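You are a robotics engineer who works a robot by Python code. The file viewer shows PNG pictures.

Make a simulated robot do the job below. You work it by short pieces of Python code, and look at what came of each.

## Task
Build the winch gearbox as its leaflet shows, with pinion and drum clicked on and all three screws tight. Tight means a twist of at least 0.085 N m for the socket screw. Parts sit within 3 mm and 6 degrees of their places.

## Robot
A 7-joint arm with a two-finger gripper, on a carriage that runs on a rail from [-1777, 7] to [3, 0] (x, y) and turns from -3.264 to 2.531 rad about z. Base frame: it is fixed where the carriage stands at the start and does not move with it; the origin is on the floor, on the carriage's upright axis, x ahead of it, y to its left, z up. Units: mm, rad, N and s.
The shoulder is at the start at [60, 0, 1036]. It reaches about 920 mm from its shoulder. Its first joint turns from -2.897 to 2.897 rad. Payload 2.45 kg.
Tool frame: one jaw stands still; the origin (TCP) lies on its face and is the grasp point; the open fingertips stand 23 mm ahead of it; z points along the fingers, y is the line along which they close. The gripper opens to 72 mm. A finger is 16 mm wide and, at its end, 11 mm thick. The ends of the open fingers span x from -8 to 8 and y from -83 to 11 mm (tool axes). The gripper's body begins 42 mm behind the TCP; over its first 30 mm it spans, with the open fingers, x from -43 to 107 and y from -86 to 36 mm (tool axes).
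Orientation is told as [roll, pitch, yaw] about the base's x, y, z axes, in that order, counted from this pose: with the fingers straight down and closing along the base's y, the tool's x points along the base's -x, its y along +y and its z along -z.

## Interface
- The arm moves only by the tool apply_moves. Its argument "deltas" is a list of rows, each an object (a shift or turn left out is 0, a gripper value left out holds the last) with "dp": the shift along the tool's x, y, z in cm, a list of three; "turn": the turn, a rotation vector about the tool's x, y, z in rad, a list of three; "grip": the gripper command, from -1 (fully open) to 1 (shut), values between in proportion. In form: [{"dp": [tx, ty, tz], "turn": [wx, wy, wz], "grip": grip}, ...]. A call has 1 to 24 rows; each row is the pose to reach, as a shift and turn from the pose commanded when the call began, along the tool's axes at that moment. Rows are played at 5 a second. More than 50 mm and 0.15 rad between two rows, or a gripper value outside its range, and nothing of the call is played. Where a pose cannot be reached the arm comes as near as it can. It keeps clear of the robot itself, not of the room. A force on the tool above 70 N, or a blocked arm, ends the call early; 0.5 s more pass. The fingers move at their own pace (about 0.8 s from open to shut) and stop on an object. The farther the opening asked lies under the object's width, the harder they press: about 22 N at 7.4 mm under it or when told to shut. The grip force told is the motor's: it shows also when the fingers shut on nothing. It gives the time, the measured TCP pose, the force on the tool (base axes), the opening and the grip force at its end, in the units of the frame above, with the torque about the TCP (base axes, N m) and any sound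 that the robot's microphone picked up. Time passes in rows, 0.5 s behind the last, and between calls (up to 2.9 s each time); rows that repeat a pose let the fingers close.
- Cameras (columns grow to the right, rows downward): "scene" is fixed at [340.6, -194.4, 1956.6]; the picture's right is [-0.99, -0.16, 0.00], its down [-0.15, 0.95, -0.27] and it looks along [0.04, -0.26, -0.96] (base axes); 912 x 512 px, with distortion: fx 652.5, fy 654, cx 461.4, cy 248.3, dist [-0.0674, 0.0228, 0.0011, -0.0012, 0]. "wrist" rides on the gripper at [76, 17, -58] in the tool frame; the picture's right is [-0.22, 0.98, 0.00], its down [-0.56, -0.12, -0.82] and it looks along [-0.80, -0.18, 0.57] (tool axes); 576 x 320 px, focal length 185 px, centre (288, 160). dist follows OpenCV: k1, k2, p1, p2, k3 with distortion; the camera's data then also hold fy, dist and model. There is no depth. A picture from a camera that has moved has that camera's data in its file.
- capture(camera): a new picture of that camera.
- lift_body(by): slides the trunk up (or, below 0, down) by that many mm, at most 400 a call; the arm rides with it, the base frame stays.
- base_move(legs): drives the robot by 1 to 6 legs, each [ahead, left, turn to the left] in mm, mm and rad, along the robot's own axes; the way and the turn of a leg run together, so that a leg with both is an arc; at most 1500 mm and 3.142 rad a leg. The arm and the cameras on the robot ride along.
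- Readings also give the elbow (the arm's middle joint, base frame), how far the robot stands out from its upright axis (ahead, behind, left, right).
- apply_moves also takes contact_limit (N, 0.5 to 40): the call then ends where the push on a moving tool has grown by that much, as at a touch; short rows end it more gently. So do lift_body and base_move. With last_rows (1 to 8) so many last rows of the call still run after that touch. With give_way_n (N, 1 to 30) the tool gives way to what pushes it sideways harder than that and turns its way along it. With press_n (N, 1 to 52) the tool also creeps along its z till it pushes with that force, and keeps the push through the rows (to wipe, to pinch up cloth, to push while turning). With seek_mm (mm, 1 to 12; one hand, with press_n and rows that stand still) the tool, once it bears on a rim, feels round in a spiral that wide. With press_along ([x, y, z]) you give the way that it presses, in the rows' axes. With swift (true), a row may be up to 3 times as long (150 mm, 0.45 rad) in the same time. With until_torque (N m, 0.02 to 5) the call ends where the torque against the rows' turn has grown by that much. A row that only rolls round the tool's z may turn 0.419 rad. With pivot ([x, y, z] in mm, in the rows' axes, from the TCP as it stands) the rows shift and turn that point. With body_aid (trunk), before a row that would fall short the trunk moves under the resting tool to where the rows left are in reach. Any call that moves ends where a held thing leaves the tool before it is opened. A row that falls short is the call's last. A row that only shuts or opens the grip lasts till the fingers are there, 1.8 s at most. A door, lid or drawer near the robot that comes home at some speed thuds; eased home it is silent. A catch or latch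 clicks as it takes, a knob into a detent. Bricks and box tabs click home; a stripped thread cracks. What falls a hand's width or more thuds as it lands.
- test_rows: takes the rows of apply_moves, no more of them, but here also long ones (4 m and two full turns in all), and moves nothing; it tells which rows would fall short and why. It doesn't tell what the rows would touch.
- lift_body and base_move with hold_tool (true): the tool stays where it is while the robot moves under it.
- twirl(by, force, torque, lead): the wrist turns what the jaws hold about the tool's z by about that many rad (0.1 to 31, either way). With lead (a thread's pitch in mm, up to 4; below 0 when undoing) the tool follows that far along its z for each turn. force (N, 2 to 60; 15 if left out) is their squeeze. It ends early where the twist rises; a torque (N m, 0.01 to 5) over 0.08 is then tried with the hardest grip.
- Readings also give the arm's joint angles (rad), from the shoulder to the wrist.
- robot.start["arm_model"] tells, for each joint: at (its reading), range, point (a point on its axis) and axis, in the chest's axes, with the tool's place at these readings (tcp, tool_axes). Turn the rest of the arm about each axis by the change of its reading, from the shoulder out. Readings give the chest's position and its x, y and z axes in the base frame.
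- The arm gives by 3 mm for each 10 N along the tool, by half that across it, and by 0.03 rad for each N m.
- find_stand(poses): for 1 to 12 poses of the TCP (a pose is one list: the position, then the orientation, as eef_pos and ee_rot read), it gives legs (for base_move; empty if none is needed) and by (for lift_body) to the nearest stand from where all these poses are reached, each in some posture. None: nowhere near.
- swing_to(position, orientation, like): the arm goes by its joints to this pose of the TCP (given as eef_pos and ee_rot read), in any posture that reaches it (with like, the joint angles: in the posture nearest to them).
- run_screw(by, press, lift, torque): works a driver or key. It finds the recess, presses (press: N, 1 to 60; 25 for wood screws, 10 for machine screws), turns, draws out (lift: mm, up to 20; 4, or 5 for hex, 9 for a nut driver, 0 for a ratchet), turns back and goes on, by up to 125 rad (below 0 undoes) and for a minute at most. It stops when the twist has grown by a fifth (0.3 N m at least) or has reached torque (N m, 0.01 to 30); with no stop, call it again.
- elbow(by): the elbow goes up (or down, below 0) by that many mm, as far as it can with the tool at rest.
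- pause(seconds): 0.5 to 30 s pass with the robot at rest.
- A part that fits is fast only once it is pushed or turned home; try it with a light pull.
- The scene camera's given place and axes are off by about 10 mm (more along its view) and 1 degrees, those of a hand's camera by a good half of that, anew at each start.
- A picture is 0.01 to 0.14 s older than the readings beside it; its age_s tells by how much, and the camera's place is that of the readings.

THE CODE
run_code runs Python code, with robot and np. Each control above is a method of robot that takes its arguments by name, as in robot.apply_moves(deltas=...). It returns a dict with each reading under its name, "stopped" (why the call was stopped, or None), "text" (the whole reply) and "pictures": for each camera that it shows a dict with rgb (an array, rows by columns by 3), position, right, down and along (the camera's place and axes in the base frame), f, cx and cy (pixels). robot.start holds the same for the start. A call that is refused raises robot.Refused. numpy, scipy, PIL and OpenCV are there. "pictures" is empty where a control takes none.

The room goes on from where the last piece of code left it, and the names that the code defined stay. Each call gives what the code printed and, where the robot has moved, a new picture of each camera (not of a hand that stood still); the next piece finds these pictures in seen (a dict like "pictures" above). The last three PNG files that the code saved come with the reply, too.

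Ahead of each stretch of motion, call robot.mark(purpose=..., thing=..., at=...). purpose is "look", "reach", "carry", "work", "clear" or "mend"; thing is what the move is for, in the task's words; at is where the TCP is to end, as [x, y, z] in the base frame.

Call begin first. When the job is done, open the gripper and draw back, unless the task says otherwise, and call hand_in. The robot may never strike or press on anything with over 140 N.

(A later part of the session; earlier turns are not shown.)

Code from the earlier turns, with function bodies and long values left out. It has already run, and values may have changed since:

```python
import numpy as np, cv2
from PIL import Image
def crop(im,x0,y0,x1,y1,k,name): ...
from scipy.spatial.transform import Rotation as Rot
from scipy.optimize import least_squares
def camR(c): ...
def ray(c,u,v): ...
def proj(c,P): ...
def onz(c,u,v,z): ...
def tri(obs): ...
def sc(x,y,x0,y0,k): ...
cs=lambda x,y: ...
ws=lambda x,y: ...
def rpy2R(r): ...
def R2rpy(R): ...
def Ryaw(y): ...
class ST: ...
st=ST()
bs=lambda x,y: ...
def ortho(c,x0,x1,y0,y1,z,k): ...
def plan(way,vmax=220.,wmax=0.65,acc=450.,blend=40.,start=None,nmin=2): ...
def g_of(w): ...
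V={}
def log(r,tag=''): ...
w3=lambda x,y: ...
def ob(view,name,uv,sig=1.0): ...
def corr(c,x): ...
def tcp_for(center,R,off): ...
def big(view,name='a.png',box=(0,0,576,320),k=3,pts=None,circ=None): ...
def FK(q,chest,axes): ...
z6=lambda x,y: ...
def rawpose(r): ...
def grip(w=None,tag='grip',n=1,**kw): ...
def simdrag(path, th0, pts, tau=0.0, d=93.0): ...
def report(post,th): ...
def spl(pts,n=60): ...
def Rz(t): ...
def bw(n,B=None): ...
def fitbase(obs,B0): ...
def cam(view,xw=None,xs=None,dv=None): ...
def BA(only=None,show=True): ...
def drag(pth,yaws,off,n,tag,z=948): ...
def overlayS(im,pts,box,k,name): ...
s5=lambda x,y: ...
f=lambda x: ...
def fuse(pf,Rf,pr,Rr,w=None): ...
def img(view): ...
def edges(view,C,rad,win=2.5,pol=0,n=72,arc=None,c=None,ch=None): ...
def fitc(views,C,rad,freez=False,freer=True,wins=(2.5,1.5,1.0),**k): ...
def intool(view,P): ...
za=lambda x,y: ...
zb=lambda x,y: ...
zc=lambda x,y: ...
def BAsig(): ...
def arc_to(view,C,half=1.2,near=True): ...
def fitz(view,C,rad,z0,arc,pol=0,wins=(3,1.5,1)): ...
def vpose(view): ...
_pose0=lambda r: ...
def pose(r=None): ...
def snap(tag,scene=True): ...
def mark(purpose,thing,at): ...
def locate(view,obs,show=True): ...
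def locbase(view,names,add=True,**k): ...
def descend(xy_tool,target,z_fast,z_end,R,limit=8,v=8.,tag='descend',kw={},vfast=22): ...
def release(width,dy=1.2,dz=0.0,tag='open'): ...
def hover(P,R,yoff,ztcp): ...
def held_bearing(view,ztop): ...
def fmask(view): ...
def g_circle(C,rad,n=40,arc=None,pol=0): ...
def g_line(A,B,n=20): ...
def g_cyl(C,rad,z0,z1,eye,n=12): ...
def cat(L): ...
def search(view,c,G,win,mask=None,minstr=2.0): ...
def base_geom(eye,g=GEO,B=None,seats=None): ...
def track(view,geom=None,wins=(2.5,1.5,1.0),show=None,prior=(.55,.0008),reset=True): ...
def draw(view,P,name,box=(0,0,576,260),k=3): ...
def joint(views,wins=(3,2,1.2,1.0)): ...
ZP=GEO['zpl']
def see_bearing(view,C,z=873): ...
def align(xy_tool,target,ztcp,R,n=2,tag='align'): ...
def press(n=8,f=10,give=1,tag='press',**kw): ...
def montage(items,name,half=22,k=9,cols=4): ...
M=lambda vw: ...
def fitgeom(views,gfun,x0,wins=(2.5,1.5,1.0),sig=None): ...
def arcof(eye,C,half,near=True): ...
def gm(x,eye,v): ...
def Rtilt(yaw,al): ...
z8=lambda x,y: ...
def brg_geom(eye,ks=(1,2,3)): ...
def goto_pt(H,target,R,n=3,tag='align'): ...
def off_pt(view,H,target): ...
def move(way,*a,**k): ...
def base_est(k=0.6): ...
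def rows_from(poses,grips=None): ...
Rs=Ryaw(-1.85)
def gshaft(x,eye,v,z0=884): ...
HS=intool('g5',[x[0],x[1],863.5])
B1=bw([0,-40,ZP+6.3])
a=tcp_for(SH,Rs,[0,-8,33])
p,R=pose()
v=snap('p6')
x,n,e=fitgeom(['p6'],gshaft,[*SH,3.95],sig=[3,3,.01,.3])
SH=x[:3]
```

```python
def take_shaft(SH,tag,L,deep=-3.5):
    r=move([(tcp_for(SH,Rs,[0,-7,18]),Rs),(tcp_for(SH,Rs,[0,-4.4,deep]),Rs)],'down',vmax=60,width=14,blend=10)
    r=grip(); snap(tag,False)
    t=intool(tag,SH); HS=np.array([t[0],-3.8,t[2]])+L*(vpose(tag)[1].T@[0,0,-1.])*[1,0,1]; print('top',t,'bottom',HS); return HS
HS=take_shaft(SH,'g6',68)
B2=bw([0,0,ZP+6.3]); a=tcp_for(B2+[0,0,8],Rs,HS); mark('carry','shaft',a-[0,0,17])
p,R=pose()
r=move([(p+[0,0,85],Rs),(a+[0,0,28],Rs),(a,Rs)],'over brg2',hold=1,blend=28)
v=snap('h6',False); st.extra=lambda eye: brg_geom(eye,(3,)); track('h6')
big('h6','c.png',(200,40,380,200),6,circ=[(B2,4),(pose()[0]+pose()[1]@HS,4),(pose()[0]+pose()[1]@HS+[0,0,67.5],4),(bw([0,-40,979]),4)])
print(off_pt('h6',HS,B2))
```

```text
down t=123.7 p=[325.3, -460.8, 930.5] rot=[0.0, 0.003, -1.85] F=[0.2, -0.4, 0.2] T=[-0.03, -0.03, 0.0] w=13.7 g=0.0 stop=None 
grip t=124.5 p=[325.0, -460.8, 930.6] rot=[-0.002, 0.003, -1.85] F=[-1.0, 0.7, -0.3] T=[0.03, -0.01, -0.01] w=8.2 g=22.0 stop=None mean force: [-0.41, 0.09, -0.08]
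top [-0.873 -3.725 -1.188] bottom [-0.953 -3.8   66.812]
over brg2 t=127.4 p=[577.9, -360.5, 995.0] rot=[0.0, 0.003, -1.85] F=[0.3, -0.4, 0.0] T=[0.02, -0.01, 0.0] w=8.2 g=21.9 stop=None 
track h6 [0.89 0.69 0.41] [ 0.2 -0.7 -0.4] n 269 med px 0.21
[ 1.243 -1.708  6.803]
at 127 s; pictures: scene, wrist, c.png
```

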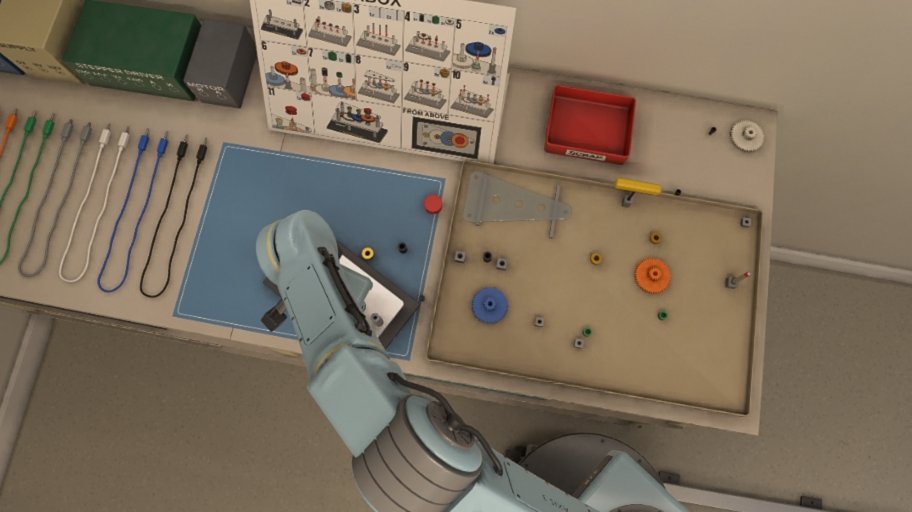

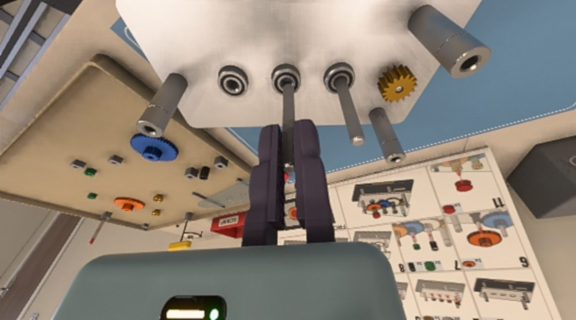

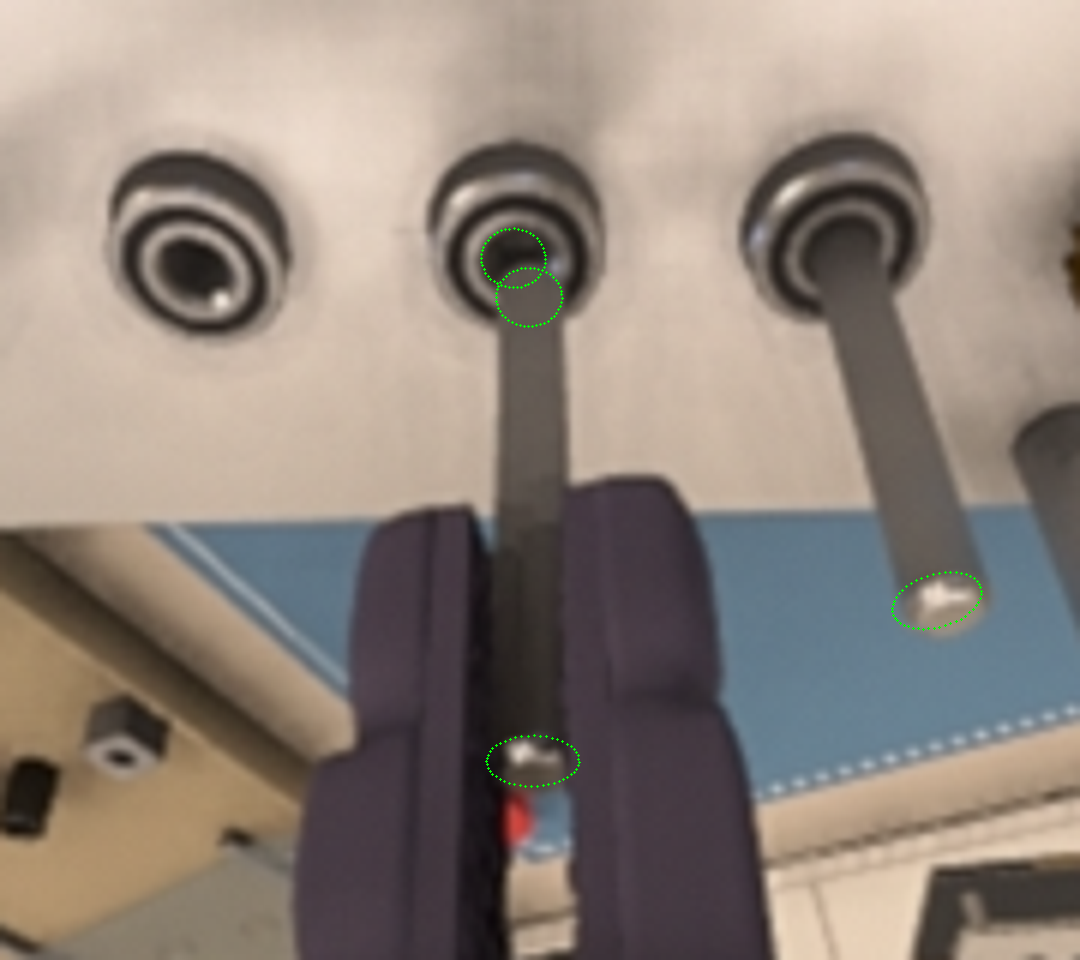

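```python
r=goto_pt(HS,B2+[0,0,1.5],Rs)
mark('work','shaft',pose()[0]-[0,0,11])
r=press(9,7)
v=snap('i6',False); track('i6'); o=off_pt('i6',HS,B2); print(o)
if o[2]<-8.3:
    p,R=pose(); mark('clear','shaft',p+[0,0,45])
    r=release(18,dy=4,dz=4)
    RT=np.array([-74.0,-494.9,946.5]); a=tcp_for(RT,Rs,[0,-8,33]); mark('reach','red-tipped shaft',tcp_for(RT,Rs,[0,-4,-3.5]))
    p,R=pose()
    r=move([(p+[0,0,52],Rs),(a+[40,8,40],Rs),(a,Rs)],'over red',hold=1,blend=18); print(r['joint angles'])
    v=snap('p7'); big('p7','b.png',circ=[(RT,4)]); crop(v['s']['rgb'],250,210,440,380,5,'c.png')
    x,n,e=fitgeom(['p7'],gshaft,[*RT,3.95],sig=[3,3,.01,.3]); print(x,n,e); SH=x[:3]
```

```text
align t=128.2 p=[579.1, -356.7, 990.8] rot=[0.0, 0.003, -1.85] F=[-0.3, -0.3, 0.4] T=[0.02, 0.03, 0.0] w=8.2 g=21.4 stop=None 
press t=130.2 p=[578.5, -357.6, 979.2] rot=[0.001, -0.004, -1.851] F=[-0.4, 0.0, 6.4] T=[0.01, 0.05, 0.01] w=8.2 g=22.2 stop=None mean force: [-0.22, -0.84, 2.44]
track i6 [0.02 0.22 0.62] [ 0.  -1.  -0.6] n 273 med px 0.22
[-0.051  0.124 -9.578]
open t=131.2 p=[581.1, -356.5, 980.2] rot=[0.001, -0.005, -1.851] F=[0.4, 0.4, 0.3] T=[0.04, 0.02, 0.0] w=17.8 g=0.0 stop=None 
over red t=135.6 p=[-66.8, -502.1, 981.6] rot=[0.001, -0.004, -1.851] F=[-0.1, -0.7, 1.4] T=[0.01, -0.03, -0.02] w=17.8 g=0.0 stop=None 
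[0.925, 0.661, -0.426, 1.92, 0.244, 0.752, -0.552]
[ -75.993 -496.11   946.5      3.833] 36 0.18
at 136 s; pictures: scene, wrist, b.png, c.png
```

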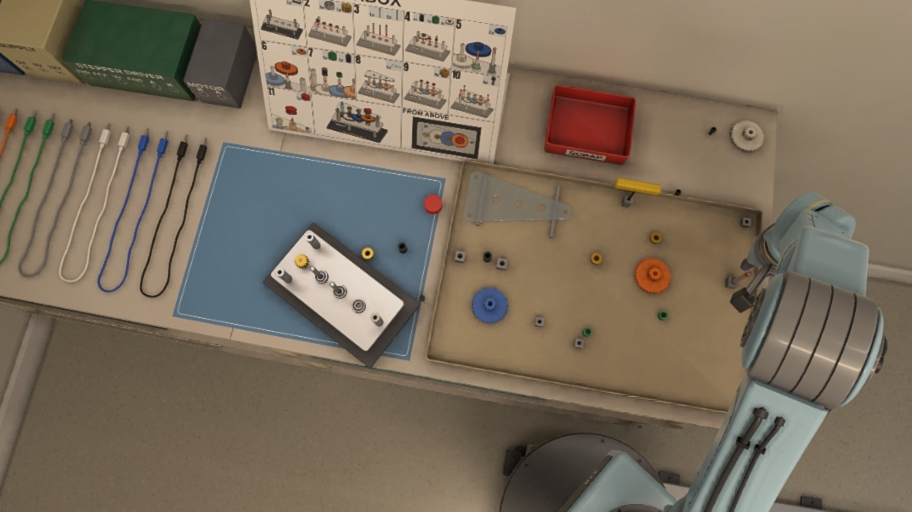

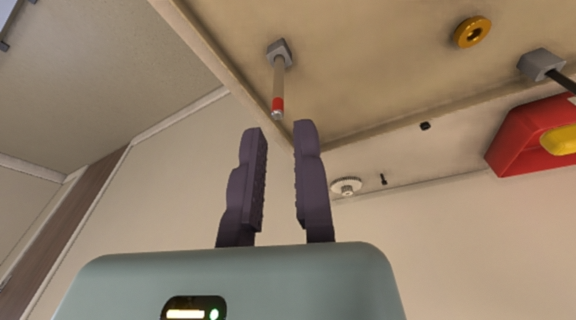

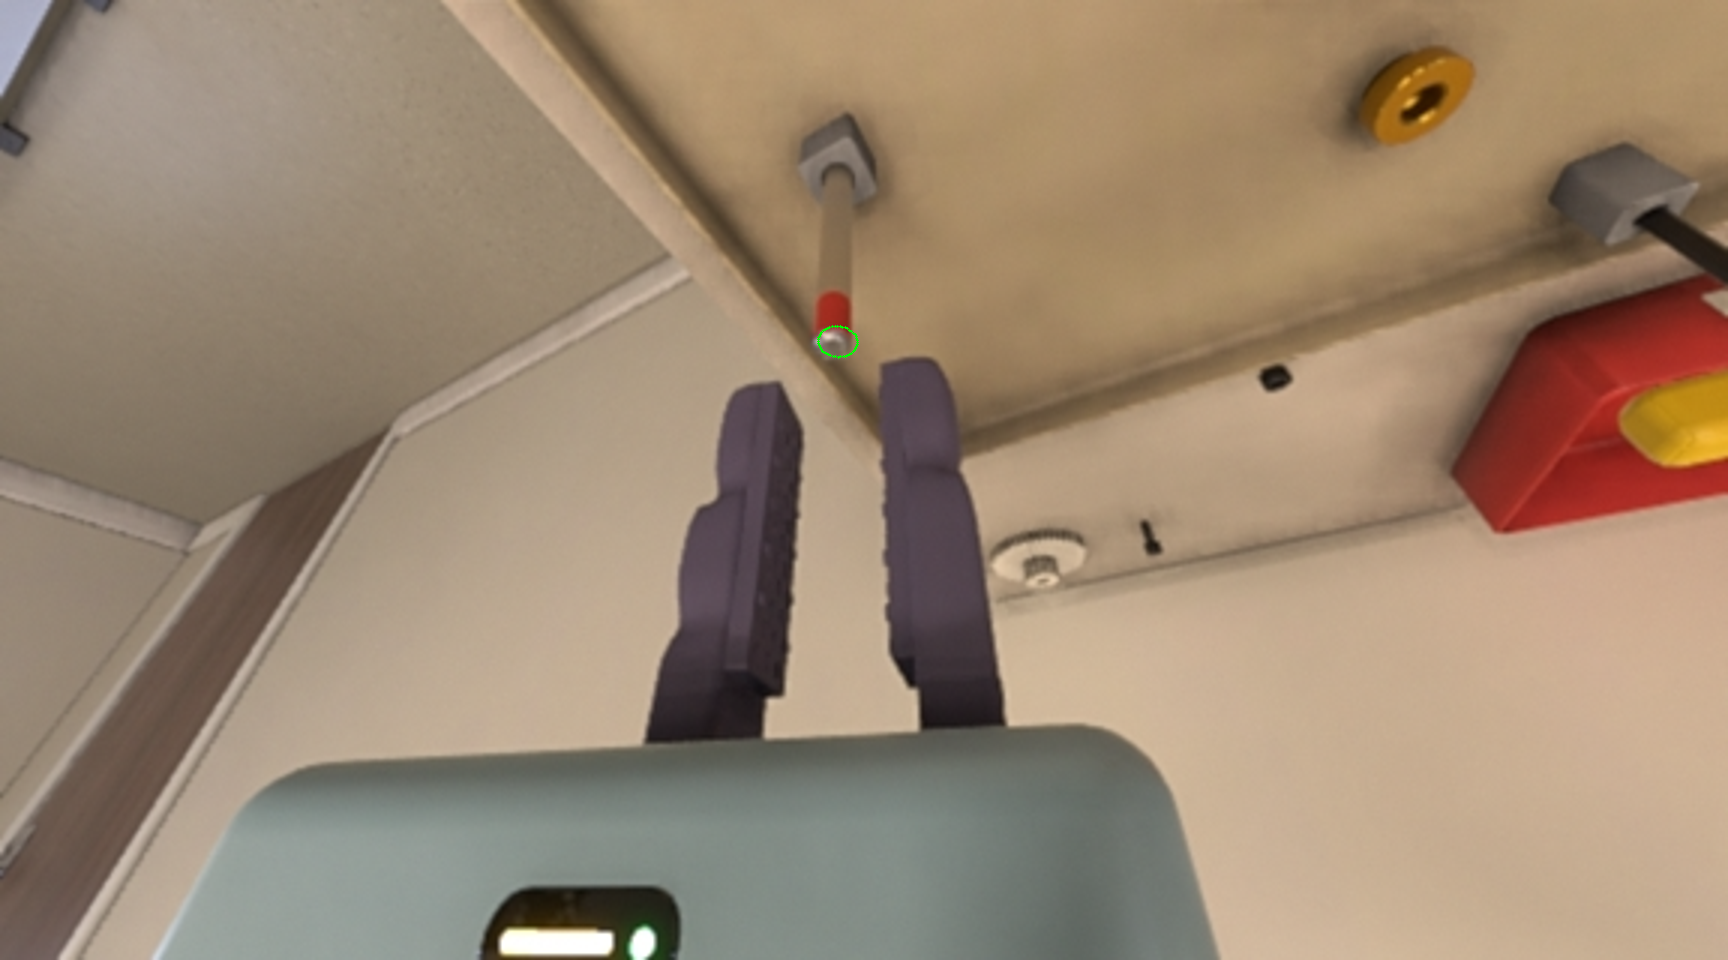

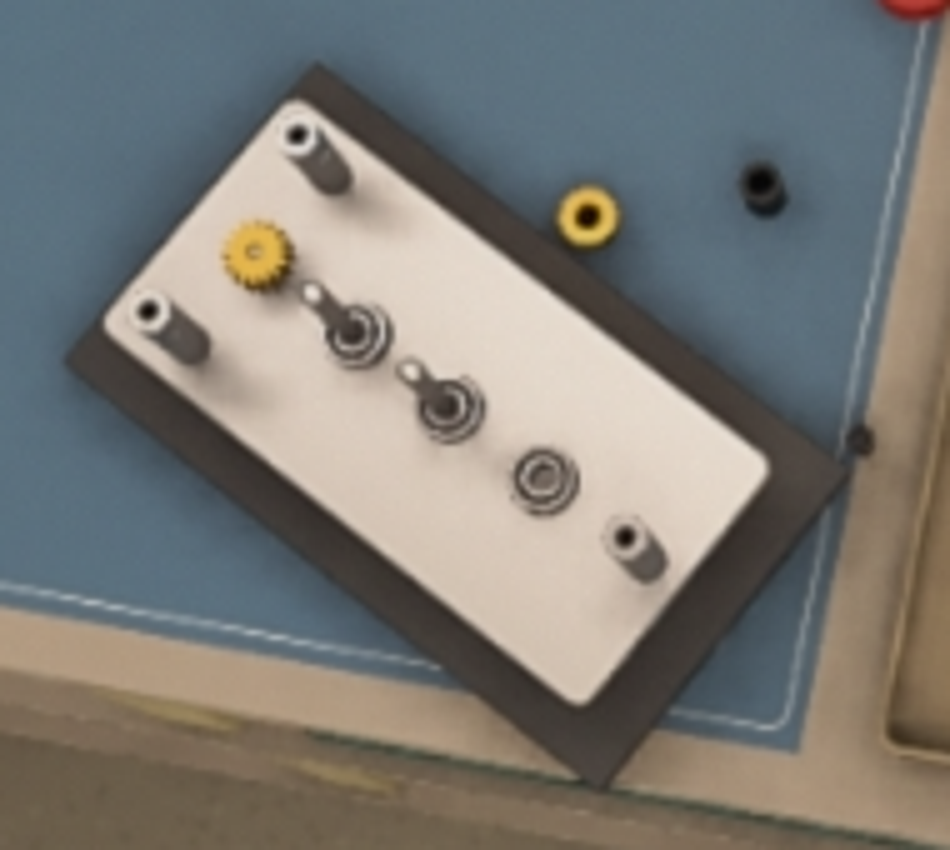

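```python
HS=take_shaft(SH,'g7',83,deep=-14)
B3=bw([0,40,ZP+6.3]); a=tcp_for(B3+[0,0,8],Rs,HS); mark('carry','red-tipped shaft',a-[0,0,17])
p,R=pose()
r=move([(p+[0,0,90],Rs),(a+[-8,-12,52],Rs),(a,Rs)],'over brg3',hold=1,blend=28)
v=snap('h7',False); st.extra=lambda eye: []; track('h7')
big('h7','c.png',(200,40,420,220),6,circ=[(B3,4),(pose()[0]+pose()[1]@HS,4),(pose()[0]+pose()[1]@HS+[0,0,82.5],4),(bw([0,-40,979]),4),(bw([0,0,979]),4)])
print(off_pt('h7',HS,B3))
```

```text
down t=137.1 p=[-70.2, -500.2, 931.4] rot=[-0.003, 0.005, -1.85] F=[-0.2, 0.3, -0.4] T=[-0.01, -0.02, 0.0] w=13.4 g=0.0 stop=None 
grip t=137.6 p=[-70.6, -500.2, 931.5] rot=[-0.003, 0.005, -1.85] F=[-1.7, 0.0, -0.4] T=[0.0, 0.04, 0.04] w=8.1 g=21.9 stop=None mean force: [-0.72, 0.08, 0.31]
top [  1.948  -5.689 -14.654] bottom [ 1.575 -3.8   68.345]
over brg3 t=142.1 p=[546.3, -336.5, 995.5] rot=[0.001, -0.005, -1.851] F=[-0.5, -0.1, -1.2] T=[-0.02, -0.03, -0.01] w=8.1 g=21.6 stop=None 
track h7 [-0.11  0.22  0.1 ] [ 0.3 -0.3 -0.2] n 220 med px 0.2
[2.624 5.857 5.181]
at 142 s; pictures: scene, wrist, c.png
```

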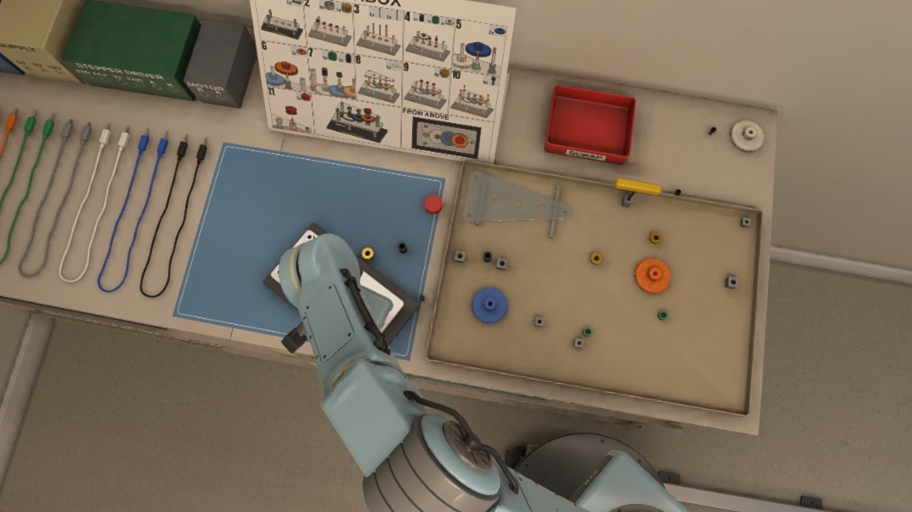

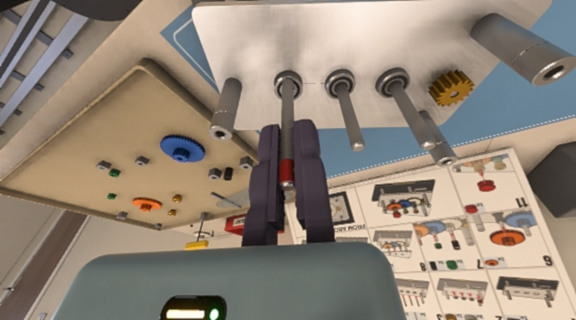

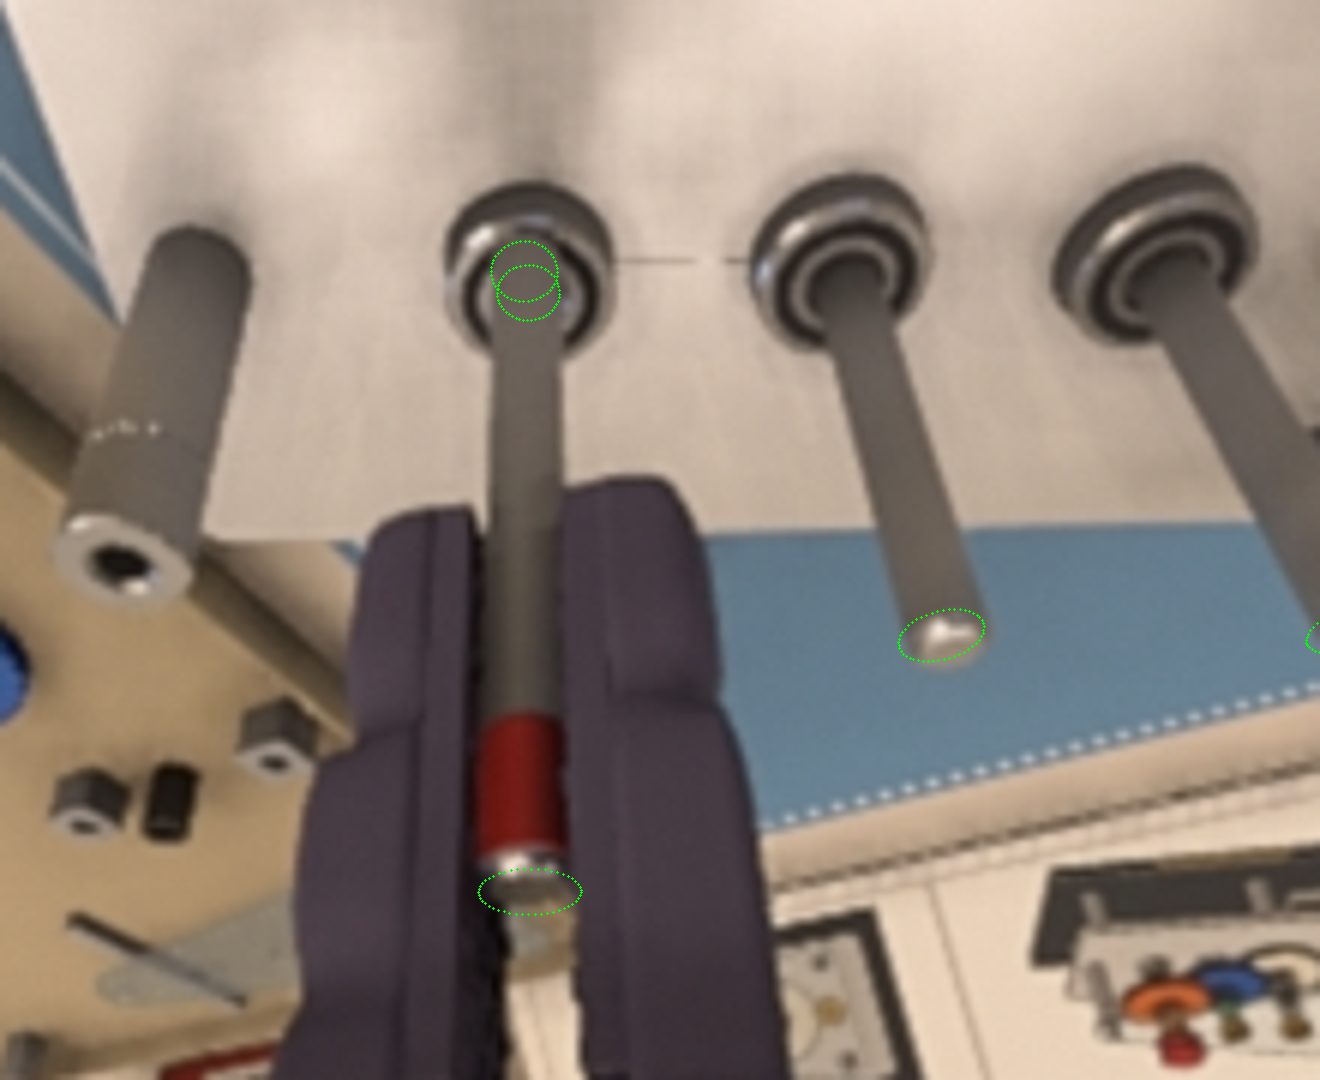

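```python
def g_rod(A,B,rad,eye,t0=0.03,t1=0.97,n=14,sides=(1,-1)):
    A=np.array(A,float);B=np.array(B,float); ax=(B-A)/np.linalg.norm(B-A); d=eye-A; d=d-ax*(d@ax); L=np.linalg.norm(d); e1=d/L; e2=np.cross(ax,e1); b=np.arccos(rad/L)
    return cat([g_line(A+(B-A)*t0+rad*(e1*np.cos(b)+sg*e2*np.sin(b)),A+(B-A)*t1+rad*(e1*np.cos(b)+sg*e2*np.sin(b)),n) for sg in sides])
def g_cap(A,B,rad,eye,near,half=0.9,n=8):
    ax=(np.array(B)-A)/np.linalg.norm(np.array(B)-A); d=eye-A; d=d-ax*(d@ax); e1=d/np.linalg.norm(d)*(1 if near else -1); e2=np.cross(ax,e1); a=np.linspace(-half,half,n)[:,None]
    return A+rad*(np.cos(a)*e1+np.sin(a)*e2),-np.sin(a)*e1+np.cos(a)*e2,np.zeros((n,3))
def fit_tool(view,gfun,x0,sig,wins=(3,1.5,1)):
    c=cam('T'); x=np.array(x0,float); x00=x.copy()
    for win in wins:
        ok,e,N,wt=search(view,c,gfun(x,c['position']),win,None,1.5); n=ok.sum()
        f=lambda x: np.r_[((proj(c,gfun(x,c['position'])[0][ok])-e[ok])*N[ok]).sum(1)*wt[ok]/0.3,(x-x00)/sig]
        rho=lambda z: np.where(np.arange(len(z))<n,[np.log1p(z),1/(1+z),-1/(1+z)**2],[z,np.ones_like(z),0*z])
        so=least_squares(f,x,loss=rho); x=so.x
    return x,n,round(float(np.median(np.abs(so.fun[:n])))*0.3,2)
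def gheld(L):
    def g(x,eye):
        T=np.array([x[0],x[4],x[1]]); Bm=np.array([x[2],x[4]+x[5],x[1]+L]); ax=(Bm-T)/L
        return cat([g_rod(Bm,T,x[3],eye,0.12,0.5),g_cap(Bm-ax*0.8,T,x[3],eye,True),g_cap(T+ax*0.3,Bm,x[3]-0.8,eye,False,0.7)])
    return g
for vw,L,z0 in [('h5',68,-3),('h6',68,-1),('h7',83,-13)]:
    print(vw,fit_tool(vw,gheld(L),[0,z0,0,3.95,-3.8,0],[2,2,2,0.05,0.15,0.15]))
print(intool('i5',B1-[0,0,9.6]),intool('i6',B2-[0,0,9.6]))
```

```text
h5 (array([-1.123, -0.654, -0.965,  3.946, -3.676,  0.069]), np.int64(44), 0.11)
h6 (array([-2.188,  1.697, -1.528,  3.922, -3.706,  0.013]), np.int64(42), 0.09)
h7 (array([  0.662, -13.838,   2.458,   3.956,  -3.716,   0.176]), np.int64(36), 0.14)
[-0.364 -4.023 64.621] [-1.058 -3.717 66.834]
at 142 s; pictures: none, as the robot has not moved
```

```python
class KF: pass
kf=KF(); kf.p,kf.R=pose(); kf.P=np.diag([1.0]*3+[0.004]*3)**2
RM=np.diag([0.95]*3+[0.003]*3)**2
def skew(v): return np.array([[0,-v[2],v[1]],[v[2],0,-v[0]],[-v[1],v[0],0]])
def kf_update():
    """use the pose at rest as a measure of the commanded pose (once per reading; a later visual fix replaces it)"""
    if getattr(kf,'r',None) is not st.r: kf.r=st.r; kf.prior=(kf.p.copy(),kf.R.copy(),kf.P.copy())
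    p0,R0_,P0=kf.prior; p,R=pose(); F=np.array(st.r['contact_force'],float); Tq=np.array(st.r['torque'],float)
    Fn=np.linalg.norm(F); Rm=RM.copy()
    if Fn>2.2:
        p=p-R@((R.T@F)*[0.2,0.2,0.55]); Rm=Rm+np.diag([0.15*Fn,0.15*Fn,0.25*Fn]+[0.001*Fn]*3)**2
    y=np.r_[p-p0,Rot.from_matrix(R@R0_.T).as_rotvec()]; K=P0@np.linalg.inv(P0+Rm); d=K@y
    kf.p=p0+d[:3]; kf.R=Rot.from_rotvec(d[3:]).as_matrix()@R0_; kf.P=(np.eye(6)-K)@P0
def base_est(): kf_update(); return kf.p,kf.R
def kf_predict(row,special):
    dp=kf.R@np.array(row.get('dp',[0,0,0]),float)*10; Fm=np.eye(6); Fm[:3,3:]=-skew(dp)
    kf.p=kf.p+dp; kf.R=kf.R@Rot.from_rotvec(row.get('turn',[0,0,0])).as_matrix()
    d=np.linalg.norm(dp); kf.P=Fm@kf.P@Fm.T+np.diag([0.15+0.002*d]*3+[0.0003]*3)**2
    if special: kf.P=np.diag([200.]*3+[special]*3)**2
if not hasattr(st,'raw'): st.raw=robot.apply_moves
def apply(rows,tag='',**kw):
    kf_update(); r=st.raw(deltas=rows,**kw)
    sp=1.0 if r['stopped'] else (0.003 if ('press_n' in kw or 'give_way_n' in kw) else 0)
    kf_predict(rows[-1],sp); return log(r,tag)
def kf_reset(): kf.P=np.diag([200.]*3+[1.]*3)**2; kf.r=None
def move(way,tag='',width=None,hold=0,gat=0.0,kw={},**pk):
    ps=plan(way,start=base_est(),**pk); ps+=[ps[-1]]*hold; gr=[None]*len(ps)
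    if width is not None: gr[min(int(gat*len(ps)),len(ps)-1)]=g_of(width)
    while ps:
        r=apply(rows_from(ps[:24],gr[:24]),tag,**kw); ps=ps[24:];gr=gr[24:]
        if r['stopped']: break
    return r
def grip(w=None,tag='grip',n=1,**kw): return apply([{'grip':1.0 if w is None else g_of(w)}]*n,tag,**kw)
def release(width,dy=1.2,dz=0.0,tag='open'): return apply([{'dp':[0,dy/20,-dz/20],'grip':g_of(width)},{'dp':[0,dy/10,-dz/10]}],tag)
def press(n=8,f=10,give=1,tag='press',**kw):
    if give: kw['give_way_n']=give
    return apply([{'dp':[0,0,0]}]*n,tag,press_n=f,**kw)
def goto_pt(H,target,R,n=3,tag='align'):
    p,_=base_est(); a=tcp_for(target,R,H)
    return apply(rows_from([(np.r_[a[:2],p[2]+(a[2]-p[2])*(i+1)/n],R) for i in range(n)]),tag)
HS=np.array([2.6,-3.7,68.3]); Rs2=Rtilt(-1.85,0.012)
r=goto_pt(HS,B3+[0,0,2.0],Rs2)
v=snap('h7b',False); track('h7b'); print(off_pt('h7b',HS,B3))
big('h7b','c.png',(240,50,340,130),8,circ=[(B3,4),(pose()[0]+pose()[1]@HS,4)])
```

```text
align t=142.9 p=[539.6, -344.5, 993.2] rot=[0.001, -0.005, -1.851] F=[-0.4, 0.0, 0.5] T=[0.0, 0.0, 0.01] w=8.1 g=22.4 stop=None 
track h7b [0.62 0.18 0.3 ] [ 0.1 -0.4 -0.2] n 179 med px 0.19
[-1.779 -1.931  3.419]
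at 143 s; pictures: scene, wrist, c.png
```

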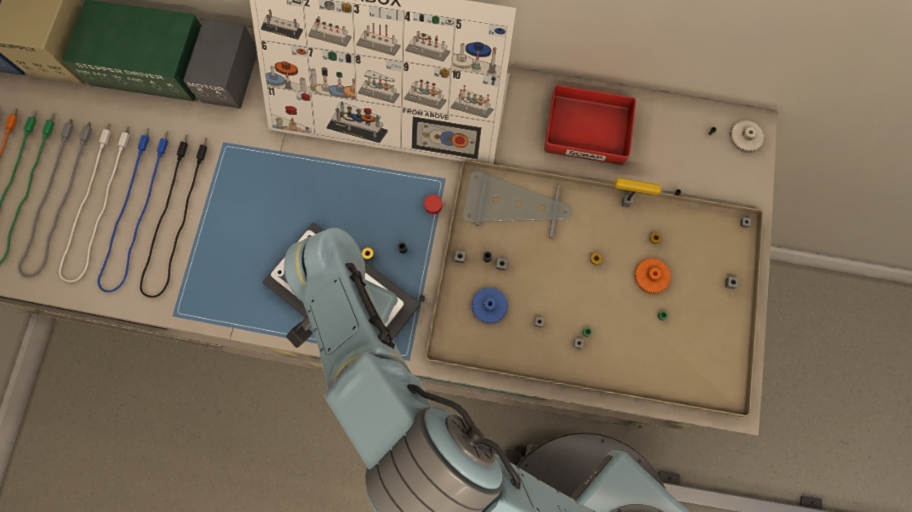

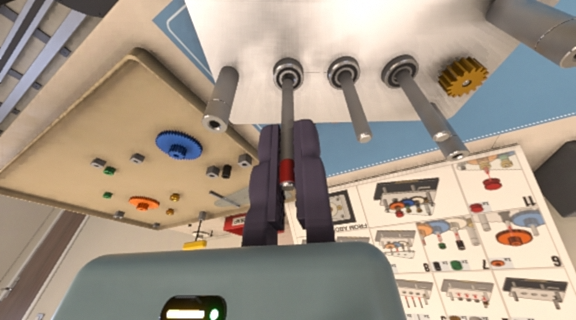

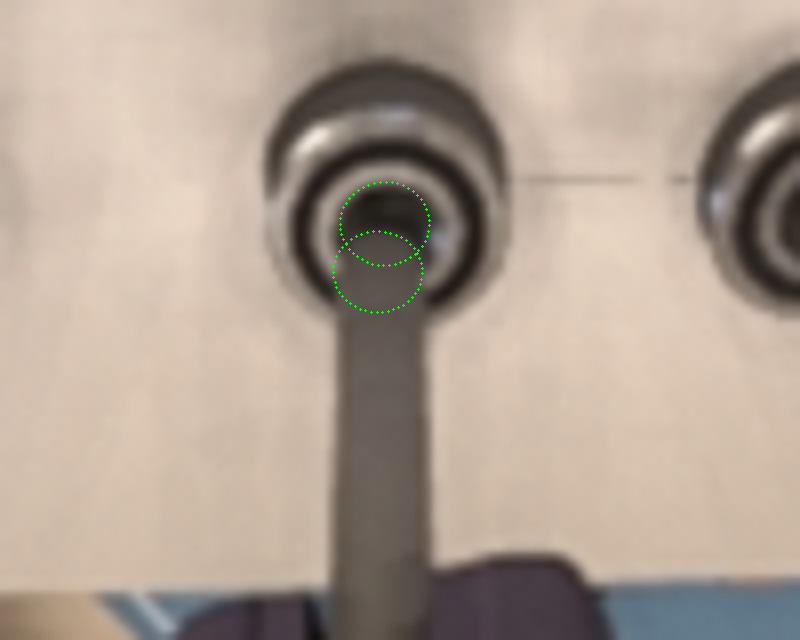

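```python
def nudge(d,n=2,tag='nudge'):
    kf_update(); t=kf.R.T@np.array(d,float)/10; txy=kf.R.T@np.array([d[0],d[1],0.])/10
    return apply([{'dp':[float(q) for q in txy+(t-txy)*(i+1)/n]} for i in range(n)],tag)
o=off_pt('h7b',HS,B3)
r=nudge([-0.85*o[0],-0.85*o[1],-1.8])
v=snap('h7c',False); track('h7c'); o=off_pt('h7c',HS,B3); print(o)
mark('work','red-tipped shaft',pose()[0]-[0,0,11])
if np.hypot(*o[:2])<1.3:
    r=press(9,7)
    v=snap('i7',False); track('i7'); print(off_pt('i7',HS,B3))
```

```text
nudge t=143.6 p=[541.7, -342.6, 989.6] rot=[0.001, -0.005, -1.851] F=[0.4, 0.5, 0.3] T=[-0.03, -0.01, -0.01] w=8.1 g=21.4 stop=None 
track h7c [0.15 0.23 1.29] [ 0.1 -0.5 -0.2] n 188 med px 0.19
[-0.667 -0.091  1.952]
press t=145.6 p=[542.1, -341.9, 980.4] rot=[-0.003, -0.008, -1.85] F=[0.5, 0.5, 6.6] T=[0.02, 0.03, -0.02] w=8.1 g=22.4 stop=None mean force: [-0.07, 0.01, 2.97]
track i7 [-0.52 -0.33  0.46] [ 0.1 -0.1 -0.2] n 175 med px 0.19
[-1.091 -0.181 -9.196]
at 146 s; pictures: scene, wrist
```

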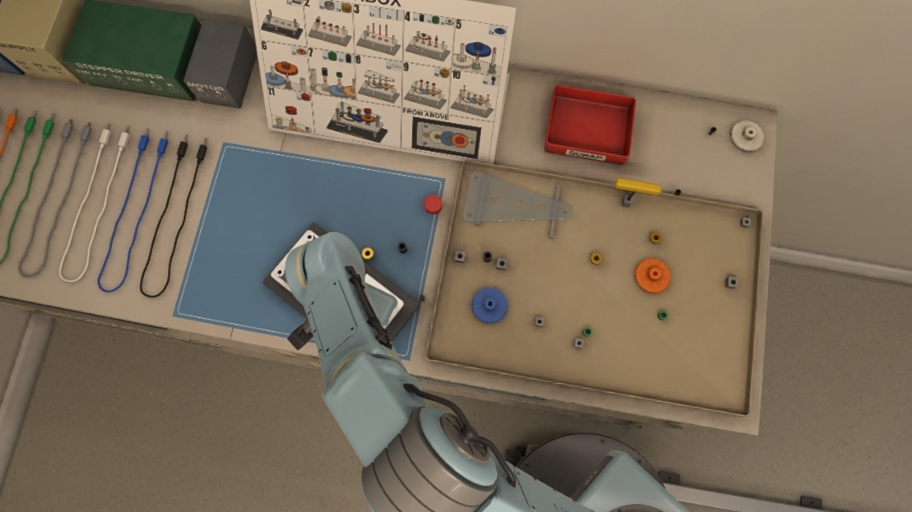

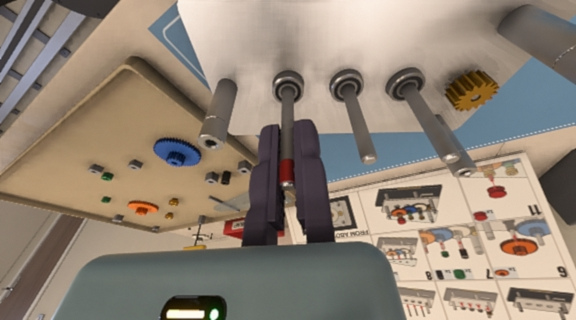

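```python
p,R=pose(); mark('clear','red-tipped shaft',p+[0,0,55])
r=release(20,dy=4,dz=4)
Rk=Ryaw(-1.2); K1=np.array([494.9,-458.5,880.6]); a=tcp_for(K1,Rk,[0,-10,42]); mark('reach','black spacer',tcp_for(K1,Rk,[0,-8,15]))
p,R=pose()
r=move([(p+[0,0,62],Rs),(a+[8,15,120],Rk),(a,Rk)],'over blk1',hold=1,blend=16,width=23,gat=0.5)
v=snap('p8'); big('p8','b.png',circ=[(K1,7),(K1-[0,0,20.3],7)]); 
overlayS(v['s']['rgb'],[bw([0,-40,979]),bw([0,0,979]),bw([0,40,994.5]),bw('postN'),bw('postL'),bw('postR')],(250,210,440,380),6,'c.png')
def gsp(h):
    def g(x,eye,v):
        C=np.array(x[:3]); Bm=C-[0,0,h]
        return cat([g_circle(C,x[3],14,arcof(eye,C,1.4,False)),g_circle(Bm,x[3],12,arcof(eye,Bm,1.3)),g_cyl(C,x[3],Bm[2]+1,C[2]-1,eye,8),g_circle(C,x[4],20,pol=1)])
    return g
x,n,e=fitgeom(['p8'],gsp(20.2),[*K1,7.1,4.2],sig=[3,3,.01,.3,.3]); print(x,n,e)
```

```text
open t=146.4 p=[545.3, -344.4, 981.4] rot=[-0.004, -0.008, -1.85] F=[-0.6, -0.3, 0.5] T=[-0.04, 0.03, 0.0] w=19.6 g=0.1 stop=None 
over blk1 t=149.3 p=[504.8, -456.0, 919.9] rot=[-0.005, 0.004, -1.203] F=[0.4, -0.3, 0.4] T=[0.02, -0.05, 0.01] w=22.6 g=0.1 stop=None 
[ 495.278 -457.715  880.6      7.283    4.036] 57 0.19
at 149 s; pictures: scene, wrist, b.png, c.png
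```

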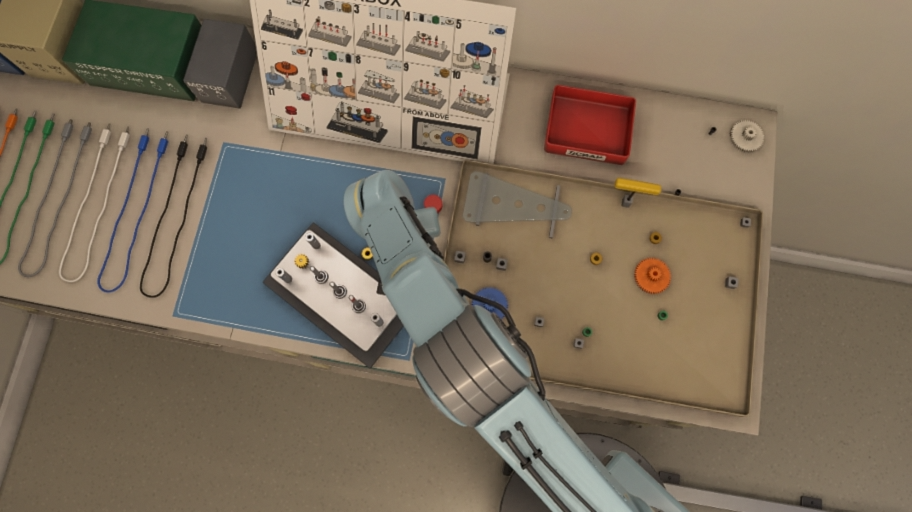

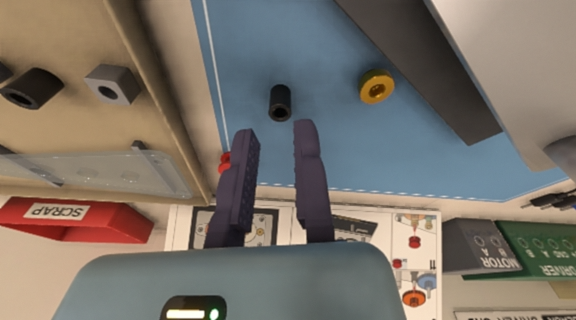

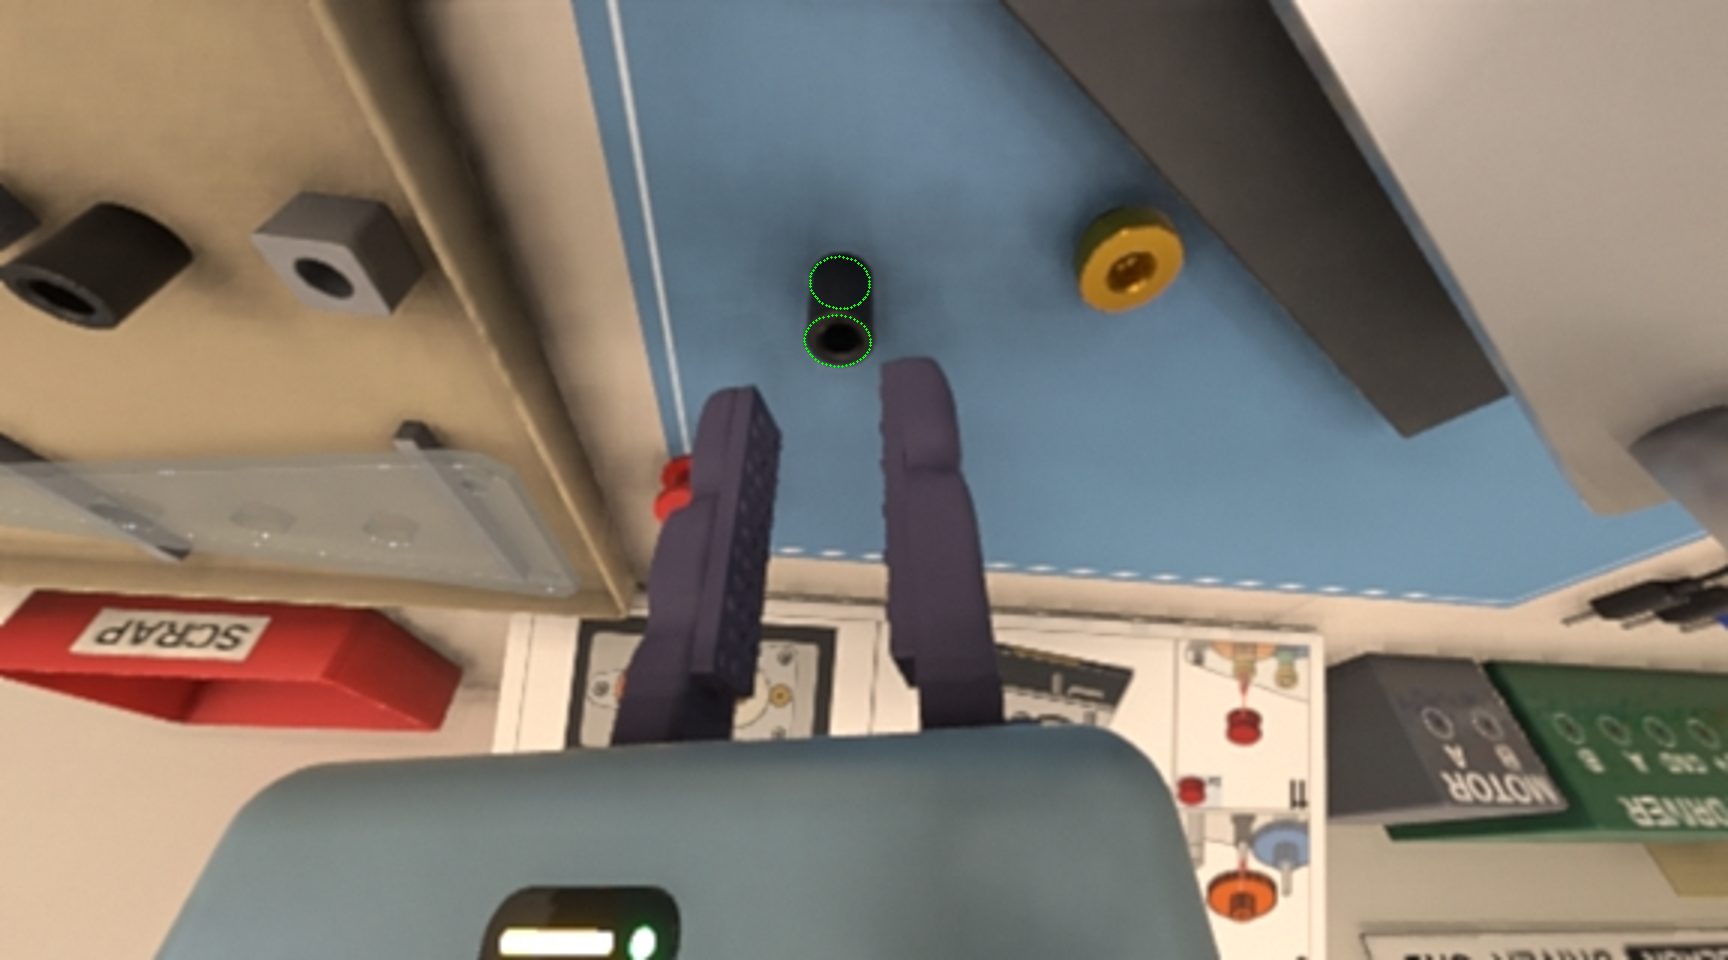

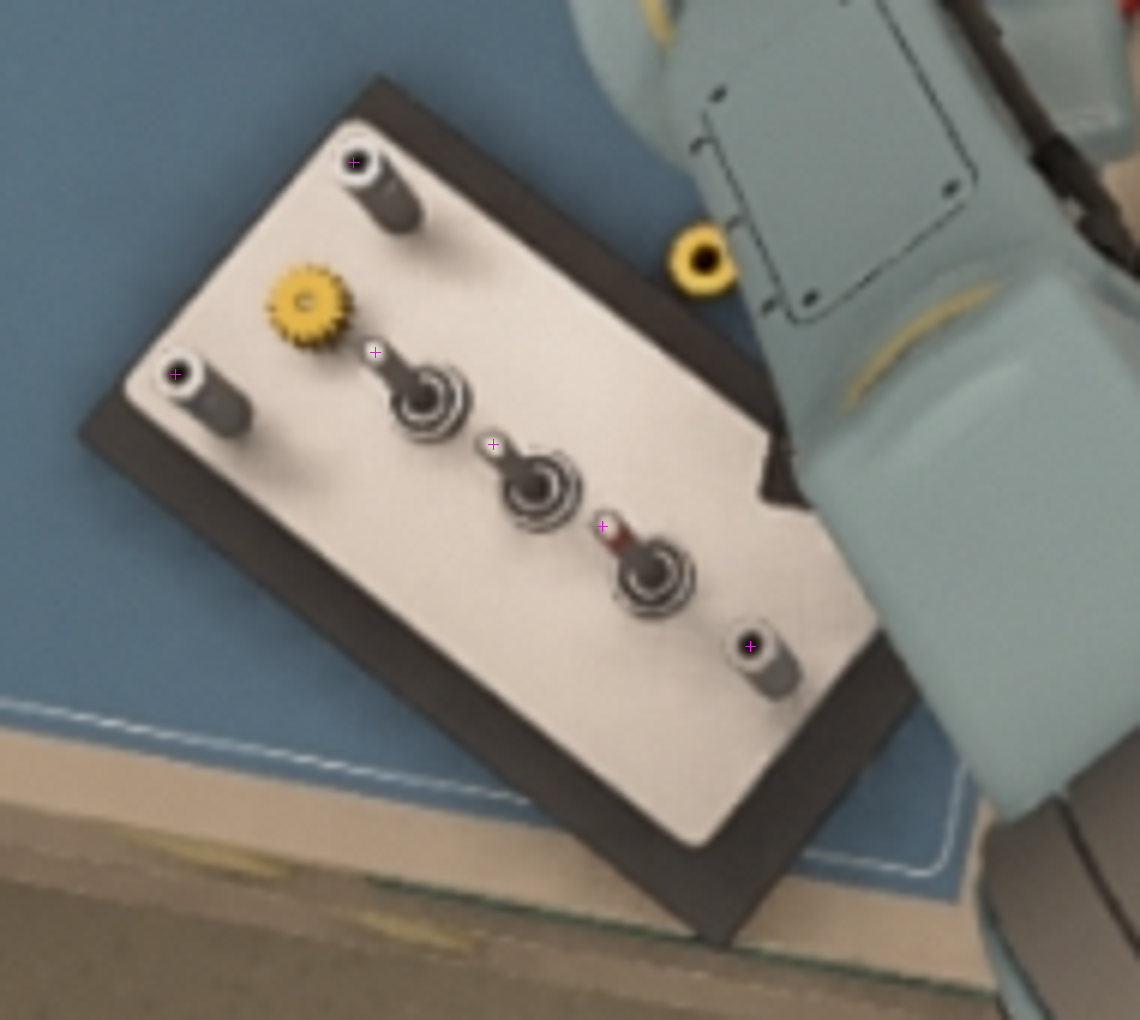

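```python
def pick(C,R,rad,depth,tag,gap=0.4,wid=None,x0=0.0,vmax=55):
    """C: top centre. fingertips go depth below the top"""
    b=tcp_for(np.array(C)-[0,0,depth],R,[x0,-rad-gap,23]); a=b+R@[0,2.0,0]+[0,0,depth*0.6]
    r=move([(a,R),(b,R)],'down',vmax=vmax,blend=4,width=wid)
    r=grip(); snap(tag,False); return r
K1=x[:3]; r=pick(K1,Rk,7.15,8.5,'g8')
def held_ring(view,C,h,ro,ri,w=None):
    """fit a held upright ring in the tool frame; returns top and bottom centres"""
    p,R=vpose(view); t=intool(view,C); ax=R.T@[0,0,-1.]; w=V[view]['width']; y0=-(w/2+0.25)
    def g(x,eye):
        T=np.array(x[:3]); Bm=T+h*ax
        ring=lambda c_,r_,pol: (lambda G:(G[0],G[1],G[2]))(g_cap(c_,c_+ax,r_,eye,True,np.pi*0.95,24))
        return cat([g_cap(T,Bm,ro,eye,False,0.8,10),g_cap(Bm,T,ro,eye,True,0.9,10),ring(T,ri,1)])
    x,n,e=fit_tool(view,g,[t[0],y0,t[2]],[1.5,1.0,0.4],wins=(2.5,1.5,1)); print('prior',t.round(2),'held top',x.round(2),n,e)
    return x,x+h*ax
def show_tool(view,name,circles,box=(230,80,330,180),k=8,ax=None):
    x0,y0,x1,y1=box; o=np.array(Image.fromarray(img(view)[y0:y1,x0:x1]).resize((int((x1-x0)*k),int((y1-y0)*k)),Image.BICUBIC)); o=(255*(o/255.)**0.7).astype(np.uint8)
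    ax=vpose(view)[1].T@[0,0,-1.] if ax is None else ax
    for C,rad in circles:
        for q in (proj(cam('T'),g_cap(np.array(C),C+ax,rad,cam('T')['position'],True,np.pi,48)[0])+0.5-[x0,y0])*k: cv2.circle(o,(int(q[0]),int(q[1])),1,(0,255,0),-1)
    Image.fromarray(o).save(name)
HT,HB=held_ring('g8',K1,20.2,7.1,4.1); show_tool('g8','a.png',[(HT,7.1),(HB,7.1),(HT,4.1)])
T3=bw([0,40,994.5]); a=tcp_for(T3+[0,0,17],Rk,HB); mark('carry','black spacer',a-[0,0,90])
p,R=pose()
r=move([(np.r_[p[:2],a[2]+6],Rk),(a+[0,0,6],Rk),(a,Rk)],'over shaft3',hold=1,blend=45)
v=snap('h8',False); track('h8',show='b.png')
x,n,e=fitgeom(['h8'],lambda x,eye,v: cat([g_rod(bw([0,40,917]),np.array(x),3.95,eye,0.3,0.96,16),g_circle(np.array(x)-[0,0,0.5],3.6,8,arcof(eye,x,1.0,False))]),T3,sig=[1,1,.4]); print('shaft top',x-T3,n,e); T3m=x
big('h8','c.png',(230,40,330,180),8,circ=[(T3m,4),(pose()[0]+pose()[1]@HB,7.1)]); print(off_pt('h8',HB,T3m))
```

```text
down t=150.5 p=[502.7, -454.7, 896.3] rot=[-0.005, 0.003, -1.203] F=[-0.4, 1.2, -0.2] T=[0.02, -0.01, -0.01] w=22.6 g=0.1 stop=None 
grip t=151.3 p=[502.6, -454.7, 896.3] rot=[-0.007, 0.003, -1.195] F=[0.7, 0.1, 0.2] T=[0.04, -0.01, 0.03] w=13.8 g=21.6 stop=None mean force: [0.04, -0.1, 0.32]
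prior [-0.49 -7.65 15.38] held top [-0.23 -6.57 14.38] 44 0.3
over shaft3 t=153.6 p=[546.9, -334.7, 1045.3] rot=[0.0, -0.003, -1.195] F=[1.0, -0.2, 1.2] T=[0.01, 0.01, -0.02] w=13.8 g=21.8 stop=None 
track h8 [-0.29  0.04  0.67] [ 0.1 -0.4 -0.3] n 241 med px 0.19
shaft top [-0.946  0.008 -0.124] 38 0.21
[ 2.132  1.538 16.919]
at 154 s; pictures: scene, wrist, a.png, b.png, c.png
```

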